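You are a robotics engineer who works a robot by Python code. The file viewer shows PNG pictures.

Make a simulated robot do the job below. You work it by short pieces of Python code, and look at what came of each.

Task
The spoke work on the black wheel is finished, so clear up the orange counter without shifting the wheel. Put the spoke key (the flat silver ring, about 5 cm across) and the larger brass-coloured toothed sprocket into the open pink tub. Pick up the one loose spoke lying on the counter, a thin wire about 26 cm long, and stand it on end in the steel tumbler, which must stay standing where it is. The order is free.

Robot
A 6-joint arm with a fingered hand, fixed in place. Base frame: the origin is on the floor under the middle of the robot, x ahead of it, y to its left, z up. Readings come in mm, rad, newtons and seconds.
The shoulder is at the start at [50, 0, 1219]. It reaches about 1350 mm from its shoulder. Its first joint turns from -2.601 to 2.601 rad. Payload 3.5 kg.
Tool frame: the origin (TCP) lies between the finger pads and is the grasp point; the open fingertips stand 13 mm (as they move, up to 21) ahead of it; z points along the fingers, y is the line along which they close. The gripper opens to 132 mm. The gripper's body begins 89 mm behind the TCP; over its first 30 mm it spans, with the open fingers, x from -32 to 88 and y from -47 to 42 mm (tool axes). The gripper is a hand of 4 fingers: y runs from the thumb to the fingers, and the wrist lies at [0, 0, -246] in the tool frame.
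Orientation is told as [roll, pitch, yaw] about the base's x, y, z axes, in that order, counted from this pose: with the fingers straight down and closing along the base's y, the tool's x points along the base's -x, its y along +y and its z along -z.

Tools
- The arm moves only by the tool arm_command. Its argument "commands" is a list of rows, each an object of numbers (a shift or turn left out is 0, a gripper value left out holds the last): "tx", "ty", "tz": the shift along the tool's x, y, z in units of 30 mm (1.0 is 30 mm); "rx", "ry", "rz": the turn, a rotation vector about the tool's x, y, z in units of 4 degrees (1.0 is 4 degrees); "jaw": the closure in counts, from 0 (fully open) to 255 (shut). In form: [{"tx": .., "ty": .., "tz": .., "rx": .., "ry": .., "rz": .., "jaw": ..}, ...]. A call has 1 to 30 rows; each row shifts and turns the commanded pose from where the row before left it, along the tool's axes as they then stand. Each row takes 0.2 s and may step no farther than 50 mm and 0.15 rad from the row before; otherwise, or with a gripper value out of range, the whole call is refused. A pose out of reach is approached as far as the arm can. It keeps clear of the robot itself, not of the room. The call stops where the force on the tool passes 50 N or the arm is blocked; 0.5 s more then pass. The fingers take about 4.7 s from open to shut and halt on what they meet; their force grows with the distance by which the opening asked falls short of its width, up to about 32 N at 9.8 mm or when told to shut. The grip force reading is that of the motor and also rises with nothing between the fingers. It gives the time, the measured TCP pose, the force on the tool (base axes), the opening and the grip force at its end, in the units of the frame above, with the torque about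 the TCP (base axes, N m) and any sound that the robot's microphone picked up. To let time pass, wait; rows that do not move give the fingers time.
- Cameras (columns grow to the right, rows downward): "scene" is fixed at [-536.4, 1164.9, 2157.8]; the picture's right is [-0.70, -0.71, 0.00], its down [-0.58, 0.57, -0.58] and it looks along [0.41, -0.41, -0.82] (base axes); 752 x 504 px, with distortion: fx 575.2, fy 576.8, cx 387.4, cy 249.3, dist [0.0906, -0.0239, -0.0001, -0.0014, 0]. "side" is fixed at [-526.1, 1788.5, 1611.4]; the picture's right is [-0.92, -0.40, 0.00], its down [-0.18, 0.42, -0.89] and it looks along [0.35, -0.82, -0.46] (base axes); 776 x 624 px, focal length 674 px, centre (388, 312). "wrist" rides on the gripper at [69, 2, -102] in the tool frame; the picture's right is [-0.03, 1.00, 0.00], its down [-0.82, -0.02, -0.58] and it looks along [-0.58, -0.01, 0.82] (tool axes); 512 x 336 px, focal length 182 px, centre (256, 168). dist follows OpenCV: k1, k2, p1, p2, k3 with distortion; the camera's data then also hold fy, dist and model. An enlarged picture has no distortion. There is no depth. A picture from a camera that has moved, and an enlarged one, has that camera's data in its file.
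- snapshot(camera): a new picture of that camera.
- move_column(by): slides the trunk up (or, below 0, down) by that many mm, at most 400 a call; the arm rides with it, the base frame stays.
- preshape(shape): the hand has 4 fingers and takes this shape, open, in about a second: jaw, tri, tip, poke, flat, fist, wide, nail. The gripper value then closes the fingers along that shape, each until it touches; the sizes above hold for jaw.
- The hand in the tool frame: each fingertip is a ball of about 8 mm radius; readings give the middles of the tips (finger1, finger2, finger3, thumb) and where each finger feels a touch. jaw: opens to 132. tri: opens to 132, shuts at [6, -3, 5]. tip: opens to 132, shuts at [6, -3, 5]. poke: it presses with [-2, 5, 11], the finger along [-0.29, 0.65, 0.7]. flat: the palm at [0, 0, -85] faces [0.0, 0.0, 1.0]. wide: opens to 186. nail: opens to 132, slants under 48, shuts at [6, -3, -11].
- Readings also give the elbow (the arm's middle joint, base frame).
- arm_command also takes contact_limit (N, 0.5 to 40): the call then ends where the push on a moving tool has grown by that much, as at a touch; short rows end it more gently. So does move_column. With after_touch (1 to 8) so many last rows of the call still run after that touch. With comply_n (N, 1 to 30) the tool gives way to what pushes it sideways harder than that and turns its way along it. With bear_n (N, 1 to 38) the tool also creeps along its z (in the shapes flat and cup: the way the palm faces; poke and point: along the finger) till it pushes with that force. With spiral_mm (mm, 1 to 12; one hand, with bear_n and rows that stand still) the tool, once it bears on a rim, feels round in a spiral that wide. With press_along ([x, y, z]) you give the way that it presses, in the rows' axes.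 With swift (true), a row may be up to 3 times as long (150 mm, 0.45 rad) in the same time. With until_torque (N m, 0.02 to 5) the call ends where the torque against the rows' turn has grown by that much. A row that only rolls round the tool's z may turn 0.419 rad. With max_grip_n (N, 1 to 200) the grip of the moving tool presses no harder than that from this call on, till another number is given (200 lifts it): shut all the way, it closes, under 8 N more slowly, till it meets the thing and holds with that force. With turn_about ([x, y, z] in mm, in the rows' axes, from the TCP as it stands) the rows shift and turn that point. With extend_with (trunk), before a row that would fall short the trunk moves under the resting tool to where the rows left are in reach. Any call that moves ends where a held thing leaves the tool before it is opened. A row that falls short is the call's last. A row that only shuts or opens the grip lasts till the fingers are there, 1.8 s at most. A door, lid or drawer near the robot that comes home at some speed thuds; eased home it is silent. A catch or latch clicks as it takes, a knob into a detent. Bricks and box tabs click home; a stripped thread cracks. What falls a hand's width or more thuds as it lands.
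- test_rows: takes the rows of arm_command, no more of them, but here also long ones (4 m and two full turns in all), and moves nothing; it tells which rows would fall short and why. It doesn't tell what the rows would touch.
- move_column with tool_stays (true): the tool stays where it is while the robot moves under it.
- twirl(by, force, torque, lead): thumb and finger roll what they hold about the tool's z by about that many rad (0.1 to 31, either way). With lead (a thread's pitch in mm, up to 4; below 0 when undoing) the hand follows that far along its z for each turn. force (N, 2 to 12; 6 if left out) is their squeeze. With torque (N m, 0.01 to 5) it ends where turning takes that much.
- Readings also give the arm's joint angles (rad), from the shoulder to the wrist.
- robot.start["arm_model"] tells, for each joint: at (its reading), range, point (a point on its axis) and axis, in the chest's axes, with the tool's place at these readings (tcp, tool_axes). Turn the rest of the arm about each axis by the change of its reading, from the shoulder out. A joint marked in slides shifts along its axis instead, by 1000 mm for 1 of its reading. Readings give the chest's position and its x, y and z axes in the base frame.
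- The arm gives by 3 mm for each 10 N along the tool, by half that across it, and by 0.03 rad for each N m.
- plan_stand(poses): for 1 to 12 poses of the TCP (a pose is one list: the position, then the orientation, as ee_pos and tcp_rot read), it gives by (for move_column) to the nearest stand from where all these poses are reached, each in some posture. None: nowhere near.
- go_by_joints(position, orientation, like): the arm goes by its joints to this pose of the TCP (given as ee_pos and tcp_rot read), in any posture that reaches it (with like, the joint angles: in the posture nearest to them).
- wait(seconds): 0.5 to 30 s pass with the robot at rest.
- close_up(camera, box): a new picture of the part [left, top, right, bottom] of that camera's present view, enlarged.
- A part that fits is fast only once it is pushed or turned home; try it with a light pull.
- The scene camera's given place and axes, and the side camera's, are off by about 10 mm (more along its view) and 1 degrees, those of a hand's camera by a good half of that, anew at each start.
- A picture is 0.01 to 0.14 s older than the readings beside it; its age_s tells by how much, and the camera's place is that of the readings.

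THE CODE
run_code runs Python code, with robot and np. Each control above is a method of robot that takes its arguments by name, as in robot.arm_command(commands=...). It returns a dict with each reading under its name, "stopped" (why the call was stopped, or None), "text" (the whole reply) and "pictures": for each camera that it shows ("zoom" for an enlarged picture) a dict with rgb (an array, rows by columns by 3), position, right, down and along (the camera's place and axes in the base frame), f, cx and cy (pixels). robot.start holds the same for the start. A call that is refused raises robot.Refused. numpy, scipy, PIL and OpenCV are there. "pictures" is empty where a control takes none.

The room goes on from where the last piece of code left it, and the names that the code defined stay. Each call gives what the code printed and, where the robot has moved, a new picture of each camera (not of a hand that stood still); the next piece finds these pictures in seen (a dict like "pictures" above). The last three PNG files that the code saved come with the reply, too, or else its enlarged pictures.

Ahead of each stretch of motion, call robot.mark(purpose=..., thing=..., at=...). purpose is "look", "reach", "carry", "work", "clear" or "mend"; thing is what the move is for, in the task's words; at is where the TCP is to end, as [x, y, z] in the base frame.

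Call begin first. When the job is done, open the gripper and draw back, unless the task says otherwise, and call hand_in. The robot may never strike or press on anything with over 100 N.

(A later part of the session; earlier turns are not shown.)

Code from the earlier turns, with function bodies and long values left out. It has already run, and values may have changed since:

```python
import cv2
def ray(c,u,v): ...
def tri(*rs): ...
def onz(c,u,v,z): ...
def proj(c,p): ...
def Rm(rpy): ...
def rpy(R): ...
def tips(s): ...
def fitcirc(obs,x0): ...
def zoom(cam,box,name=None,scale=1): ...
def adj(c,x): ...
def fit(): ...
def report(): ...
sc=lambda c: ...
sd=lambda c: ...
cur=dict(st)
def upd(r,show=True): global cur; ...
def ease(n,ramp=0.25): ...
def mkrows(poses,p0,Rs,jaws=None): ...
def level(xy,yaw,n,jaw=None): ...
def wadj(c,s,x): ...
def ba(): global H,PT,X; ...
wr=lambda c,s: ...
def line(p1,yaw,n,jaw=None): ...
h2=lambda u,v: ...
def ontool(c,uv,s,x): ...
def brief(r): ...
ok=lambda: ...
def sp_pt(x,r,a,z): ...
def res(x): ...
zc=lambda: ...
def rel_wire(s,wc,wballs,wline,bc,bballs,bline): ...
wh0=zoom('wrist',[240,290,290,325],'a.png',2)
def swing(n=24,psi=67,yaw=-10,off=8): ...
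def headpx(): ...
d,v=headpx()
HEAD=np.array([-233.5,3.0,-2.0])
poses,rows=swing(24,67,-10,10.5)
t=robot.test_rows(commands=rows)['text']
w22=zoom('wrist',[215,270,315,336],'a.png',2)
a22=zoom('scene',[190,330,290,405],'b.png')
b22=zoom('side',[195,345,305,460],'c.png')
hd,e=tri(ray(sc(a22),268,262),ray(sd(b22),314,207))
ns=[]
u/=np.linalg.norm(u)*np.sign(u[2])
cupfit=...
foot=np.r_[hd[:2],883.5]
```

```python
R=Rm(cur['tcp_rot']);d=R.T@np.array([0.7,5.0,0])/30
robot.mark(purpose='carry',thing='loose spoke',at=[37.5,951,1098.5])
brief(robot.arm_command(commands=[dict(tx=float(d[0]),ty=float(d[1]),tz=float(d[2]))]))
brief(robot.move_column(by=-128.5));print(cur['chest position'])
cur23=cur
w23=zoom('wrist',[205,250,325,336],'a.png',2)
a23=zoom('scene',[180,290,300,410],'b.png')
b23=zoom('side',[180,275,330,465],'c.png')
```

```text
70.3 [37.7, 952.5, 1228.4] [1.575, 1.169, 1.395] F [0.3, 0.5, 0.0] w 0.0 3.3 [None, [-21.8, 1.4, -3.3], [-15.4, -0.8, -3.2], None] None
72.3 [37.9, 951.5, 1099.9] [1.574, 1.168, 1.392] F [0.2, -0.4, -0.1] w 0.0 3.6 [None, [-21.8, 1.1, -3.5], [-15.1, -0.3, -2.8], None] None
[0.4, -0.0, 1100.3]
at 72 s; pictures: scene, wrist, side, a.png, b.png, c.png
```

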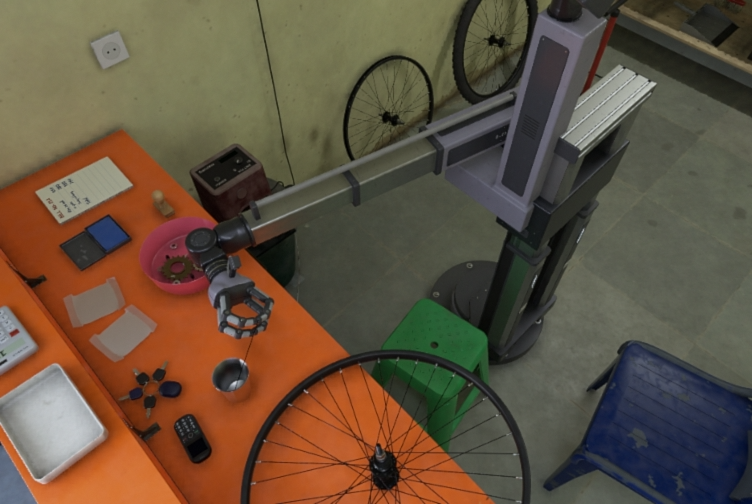

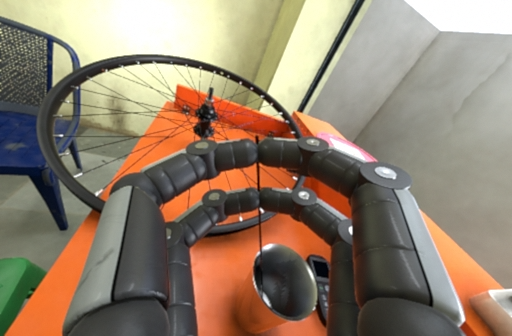

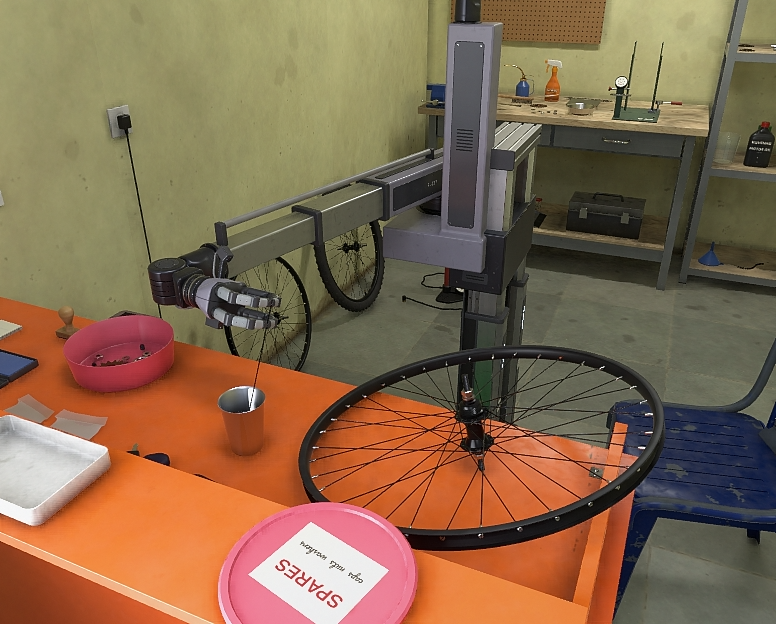

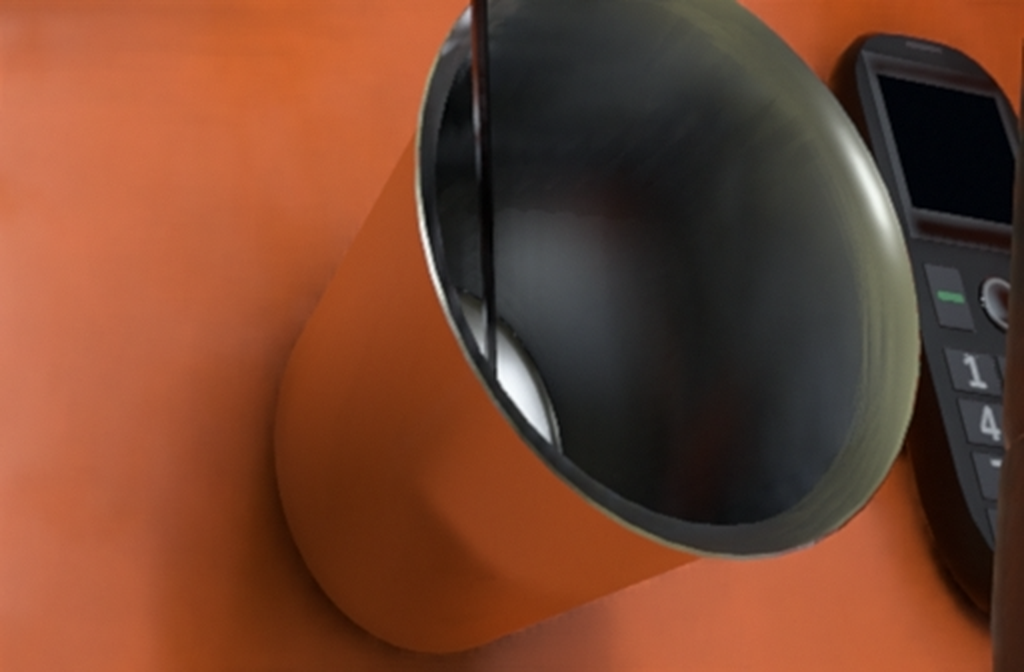

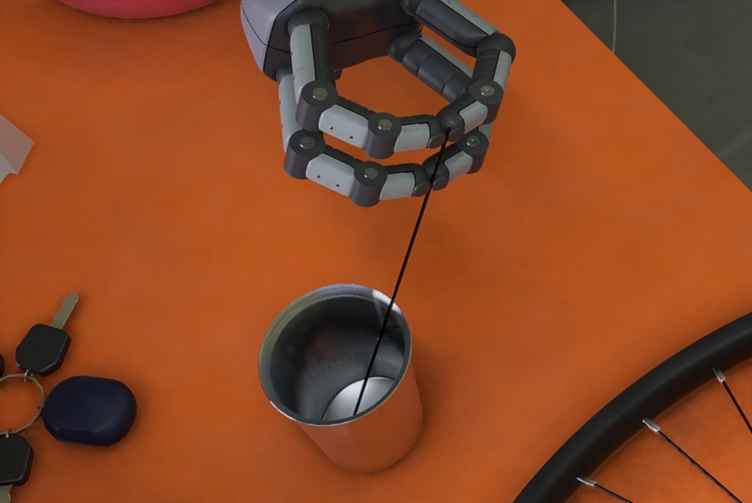

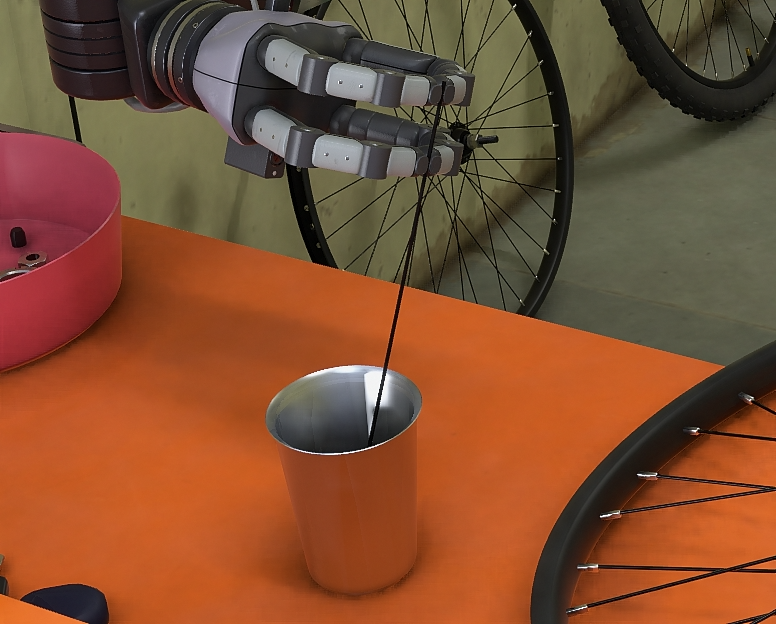

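```python
back=np.array(cur['ee_pos'])+Rm(cur['tcp_rot'])@[0,0,-120]
robot.mark(purpose='clear',thing='loose spoke',at=[float(v) for v in back])
brief(robot.arm_command(commands=[{'jaw':180}],max_grip_n=200));print(cur['text'])
w24=zoom('wrist',[180,110,340,336],'a.png',2)
a24=zoom('scene',[180,290,300,410],'b.png')
b24=zoom('side',[180,275,330,465],'c.png')
```

```text
73.5 [38.0, 951.4, 1099.9] [1.574, 1.167, 1.393] F [-0.4, -0.7, -1.1] w 38.0 0.0 None None
t: 73.5
ee_pos: [38.0, 951.4, 1099.9]
tcp_rot: [1.574, 1.167, 1.393]
force: [-0.4, -0.7, -1.1]
mean force: [0.14, 0.19, -0.18]
ft_torque: [-0.02, 0.01, 0.0]
grip_width: 38.0
gripper_force: 0.0
shape: nail
fingertips: [[17.2, 27.1, -11.8], [-18.5, 27.1, -11.0], [-17.3, -26.3, -10.1], [18.7, -27.8, -9.6]]
joint angles: [-1.323, 0.0, 0.215, 0.241, 1.573, -1.639, -0.403]
elbow: [254.6, 807.0, 1098.8]
joints allow a turn about the tool's z of: [3.316, -2.618]
trunk travel left (down, up): [-764.0, 206.0]
chest position: [0.4, -0.1, 1100.3]
chest axes: [[1.0, 0.0, 0.0], [0.0, 1.0, 0.0], [0.0, 0.0, 1.0]]
at 74 s; pictures: scene, wrist, side, a.png, b.png, c.png
```

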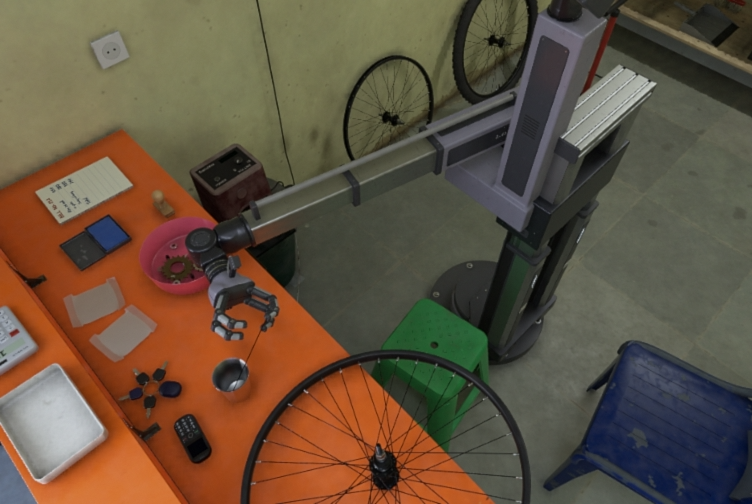

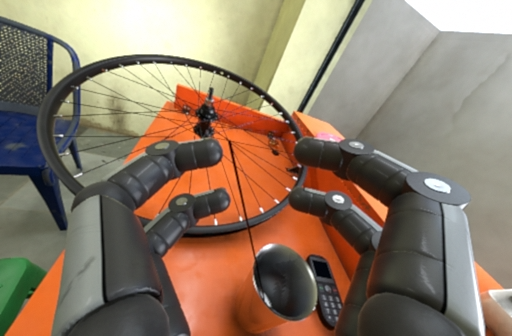

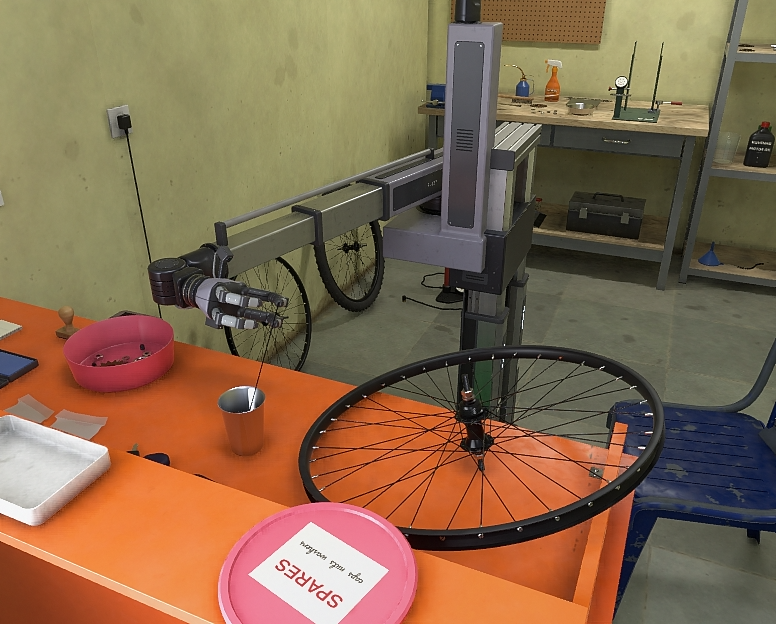

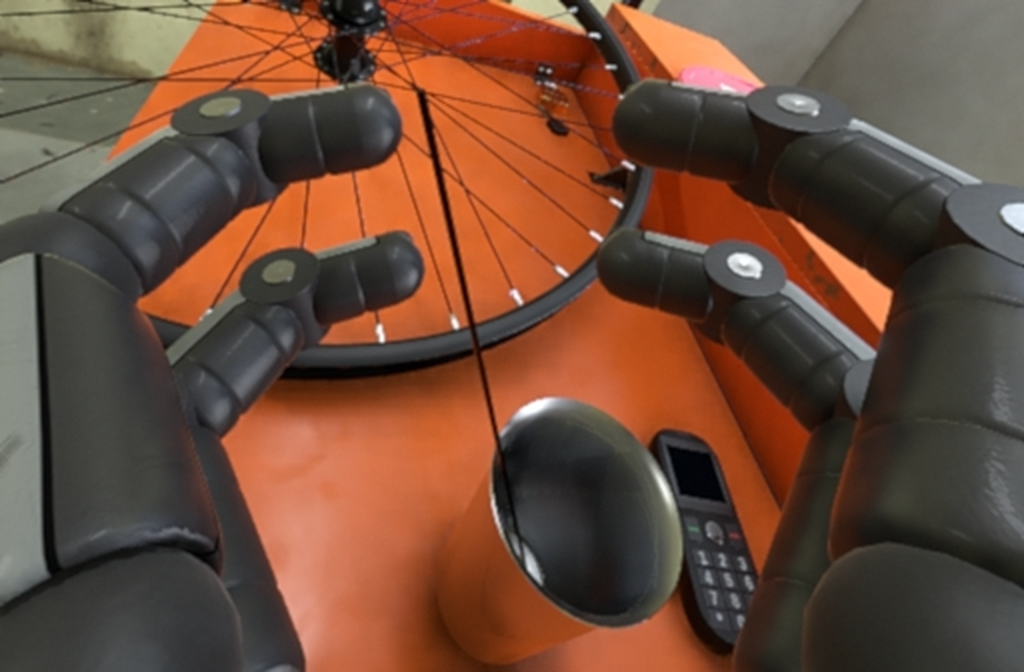

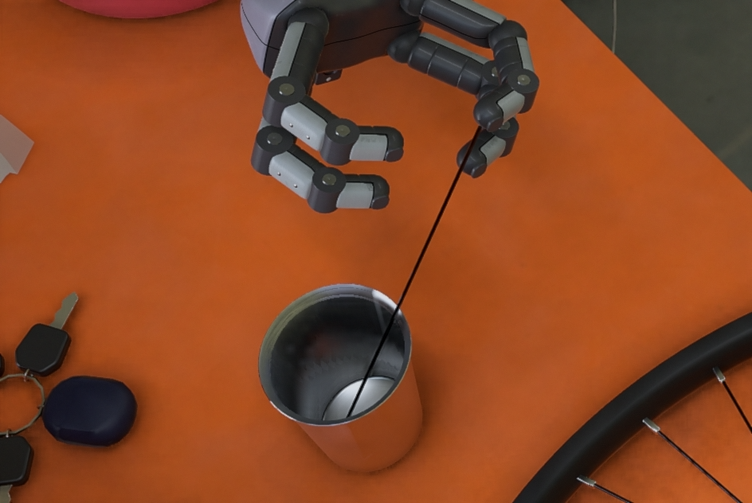

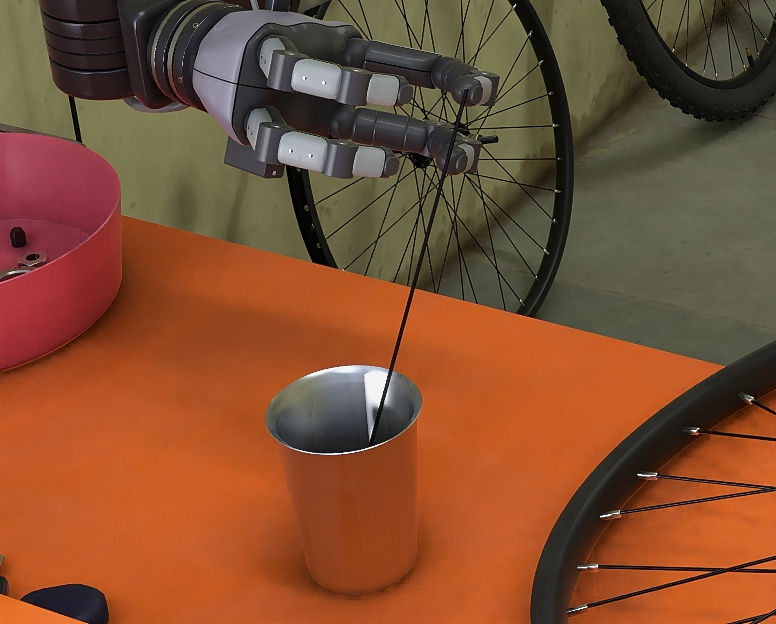

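```python
s=np.diff(np.r_[0,ease(8)])
rows=[dict(tz=float(-4*k),jaw=0) for k in s]
t=robot.test_rows(commands=rows)['text'];print(t)
assert t.startswith('every')
brief(robot.arm_command(commands=rows));print(cur['text'])
a25=zoom('scene',[200,290,360,420],'a.png')
b25=zoom('side',[180,275,330,465],'b.png')
c25=zoom('scene',[120,200,260,310],'c.png')
```

```text
every row is in reach
fingertips at the last pose, as now bent (base frame): [[169.0, 946.0, 1127.0], [172.0, 960.0, 1094.0], [163.0, 911.0, 1072.0], [159.0, 896.0, 1106.0]]
75.5 [156.2, 931.2, 1099.4] [1.572, 1.167, 1.391] F [0.5, -0.1, 0.2] w 130.6 0.0 None None
t: 75.5
ee_pos: [156.2, 931.2, 1099.4]
tcp_rot: [1.572, 1.167, 1.391]
force: [0.5, -0.1, 0.2]
ft_torque: [-0.01, 0.03, 0.02]
grip_width: 130.6
gripper_force: 0.0
shape: nail
fingertips: [[17.6, 73.9, 6.1], [-17.6, 74.2, 6.4], [-17.8, -74.8, 5.2], [19.2, -73.5, 5.1]]
joint angles: [-1.197, 0.0, 0.223, 0.248, 1.571, -1.765, -0.403]
elbow: [359.1, 792.8, 1097.3]
joints allow a turn about the tool's z of: [3.316, -2.618]
trunk travel left (down, up): [-764.0, 206.0]
chest position: [0.5, -0.1, 1100.3]
chest axes: [[1.0, 0.0, -0.0001], [0.0, 1.0, 0.0], [0.0001, 0.0, 1.0]]
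at 76 s; pictures: scene, wrist, side, a.png, b.png, c.png
```

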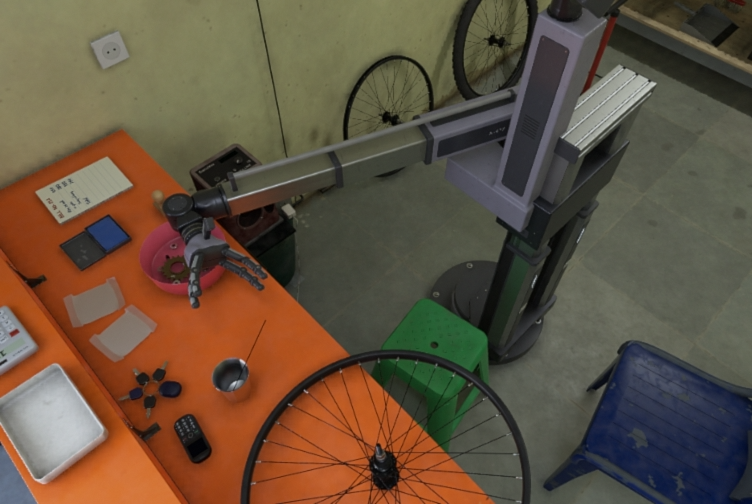

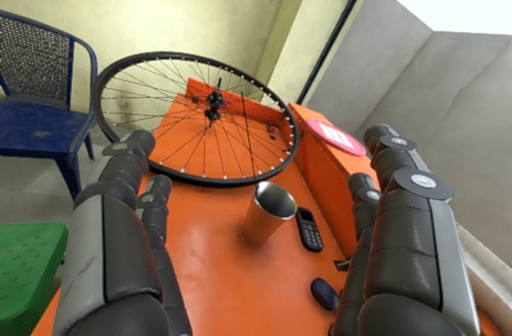

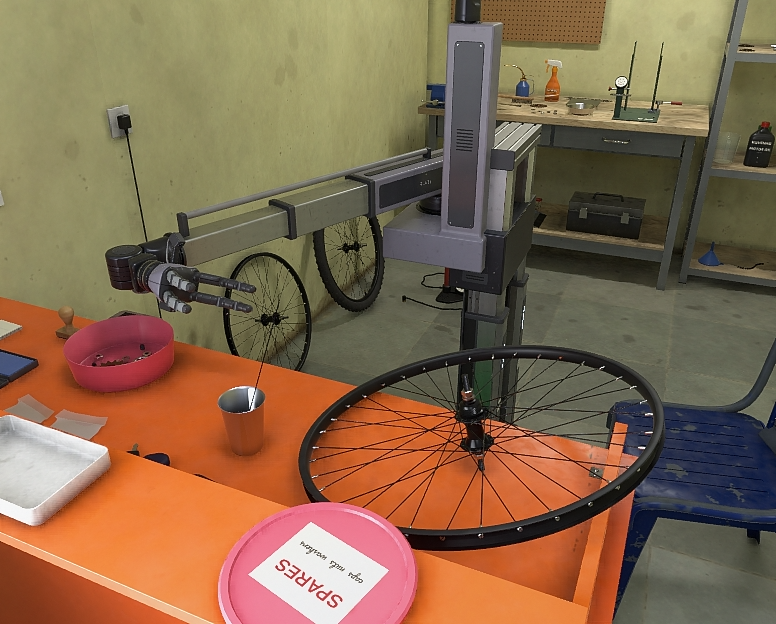

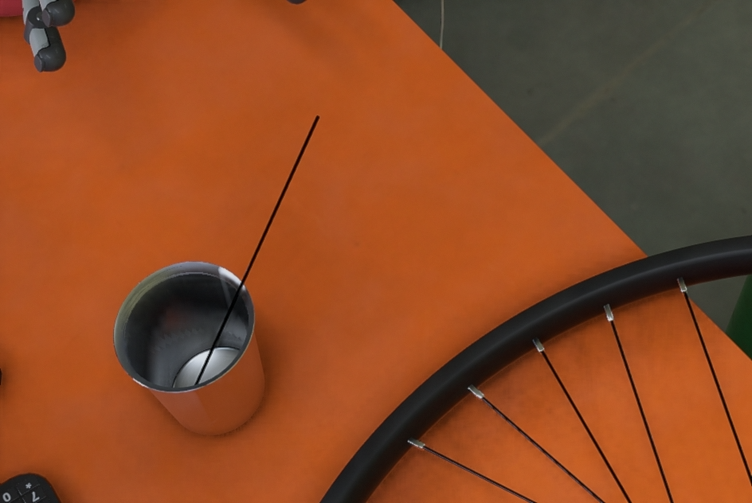

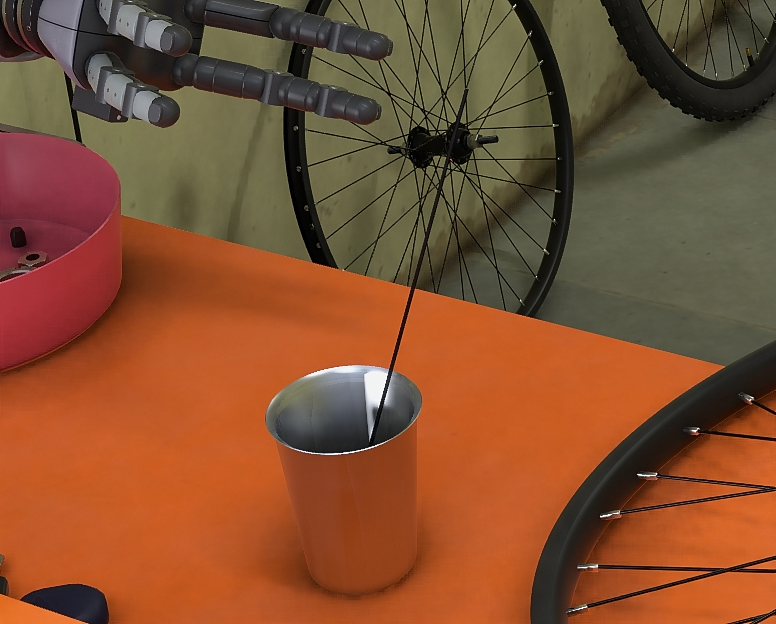

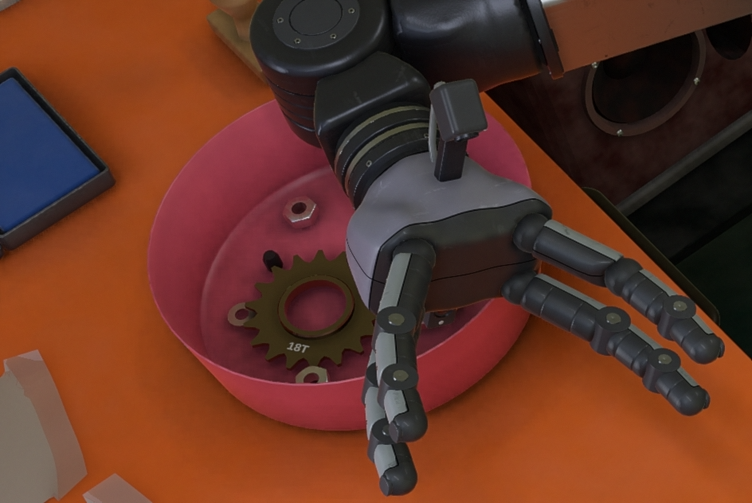

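```python
top,e=tri(ray(sc(a25),318,117),ray(sd(b25),466,90))
ns=[np.cross(ray(c,*p)[1],ray(c,*q)[1]) for c,p,q in((sc(a25),(318,117),(197,383)),(sd(b25),(466,90),(371,445)))]
u=np.cross(*ns);u/=np.linalg.norm(u)*np.sign(u[2]);print(top,e,np.degrees(np.arccos(u[2])),top-257*u)
zoom('scene',[0,130,330,504],'a.png');zoom('side',[290,330,680,624],'b.png');zoom('side',[50,300,190,410],'c.png')
```

```text
[  31.468  927.282 1112.283] [0.8587638749363986, 0.8587638749363906] 31.920861960420158 [  47.332 1062.241  894.147]
at 76 s; pictures: a.png, b.png, c.png
```

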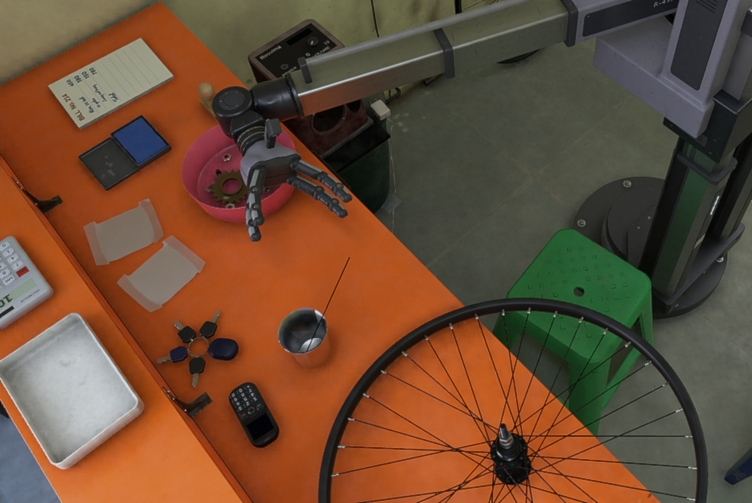

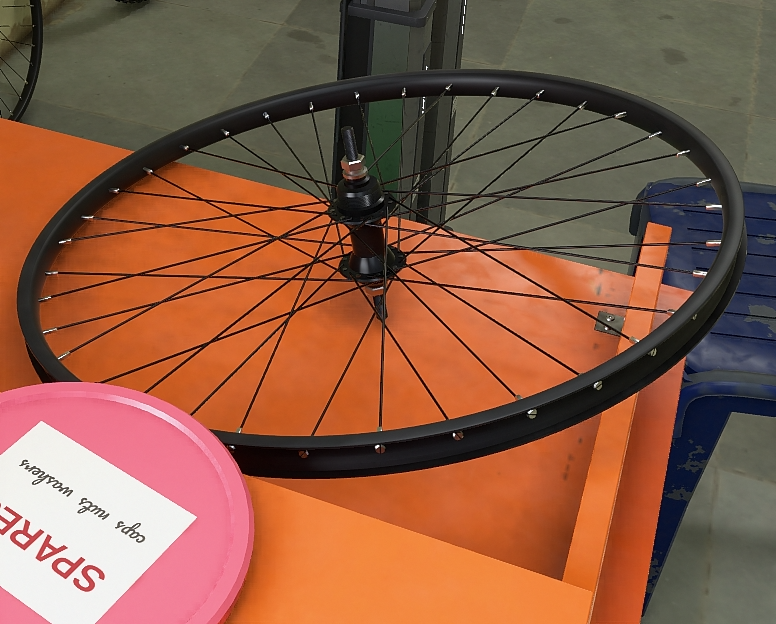

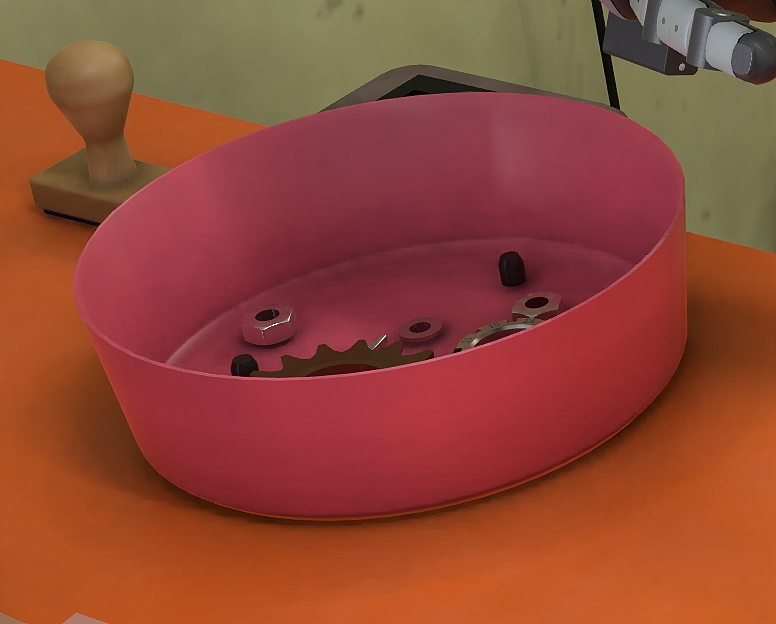

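```python
c=wr(w24,cur23);nw=np.cross(ray(c,421/2,92/2)[1],ray(c,521/2,545/2)[1])
N=np.array([n/np.linalg.norm(n) for n in ns+[nw]]);u=np.linalg.svd(N)[2][-1];u*=np.sign(u[2])
top,e=tri(ray(sc(a25),318,117),ray(sd(b25),466,90),ray(c,421/2,92/2))
print(top,e,np.degrees(np.arccos(u[2])),top-257*u)
```

```text
[  31.773  928.43  1111.961] [1.760643165717165, 1.0207164984535715, 2.1903226106733062] 28.493182010223375 [  58.237 1048.143  886.09 ]
at 76 s; pictures: none, as the robot has not moved
```

Request:
hand_in()

```text
Handed in.
```

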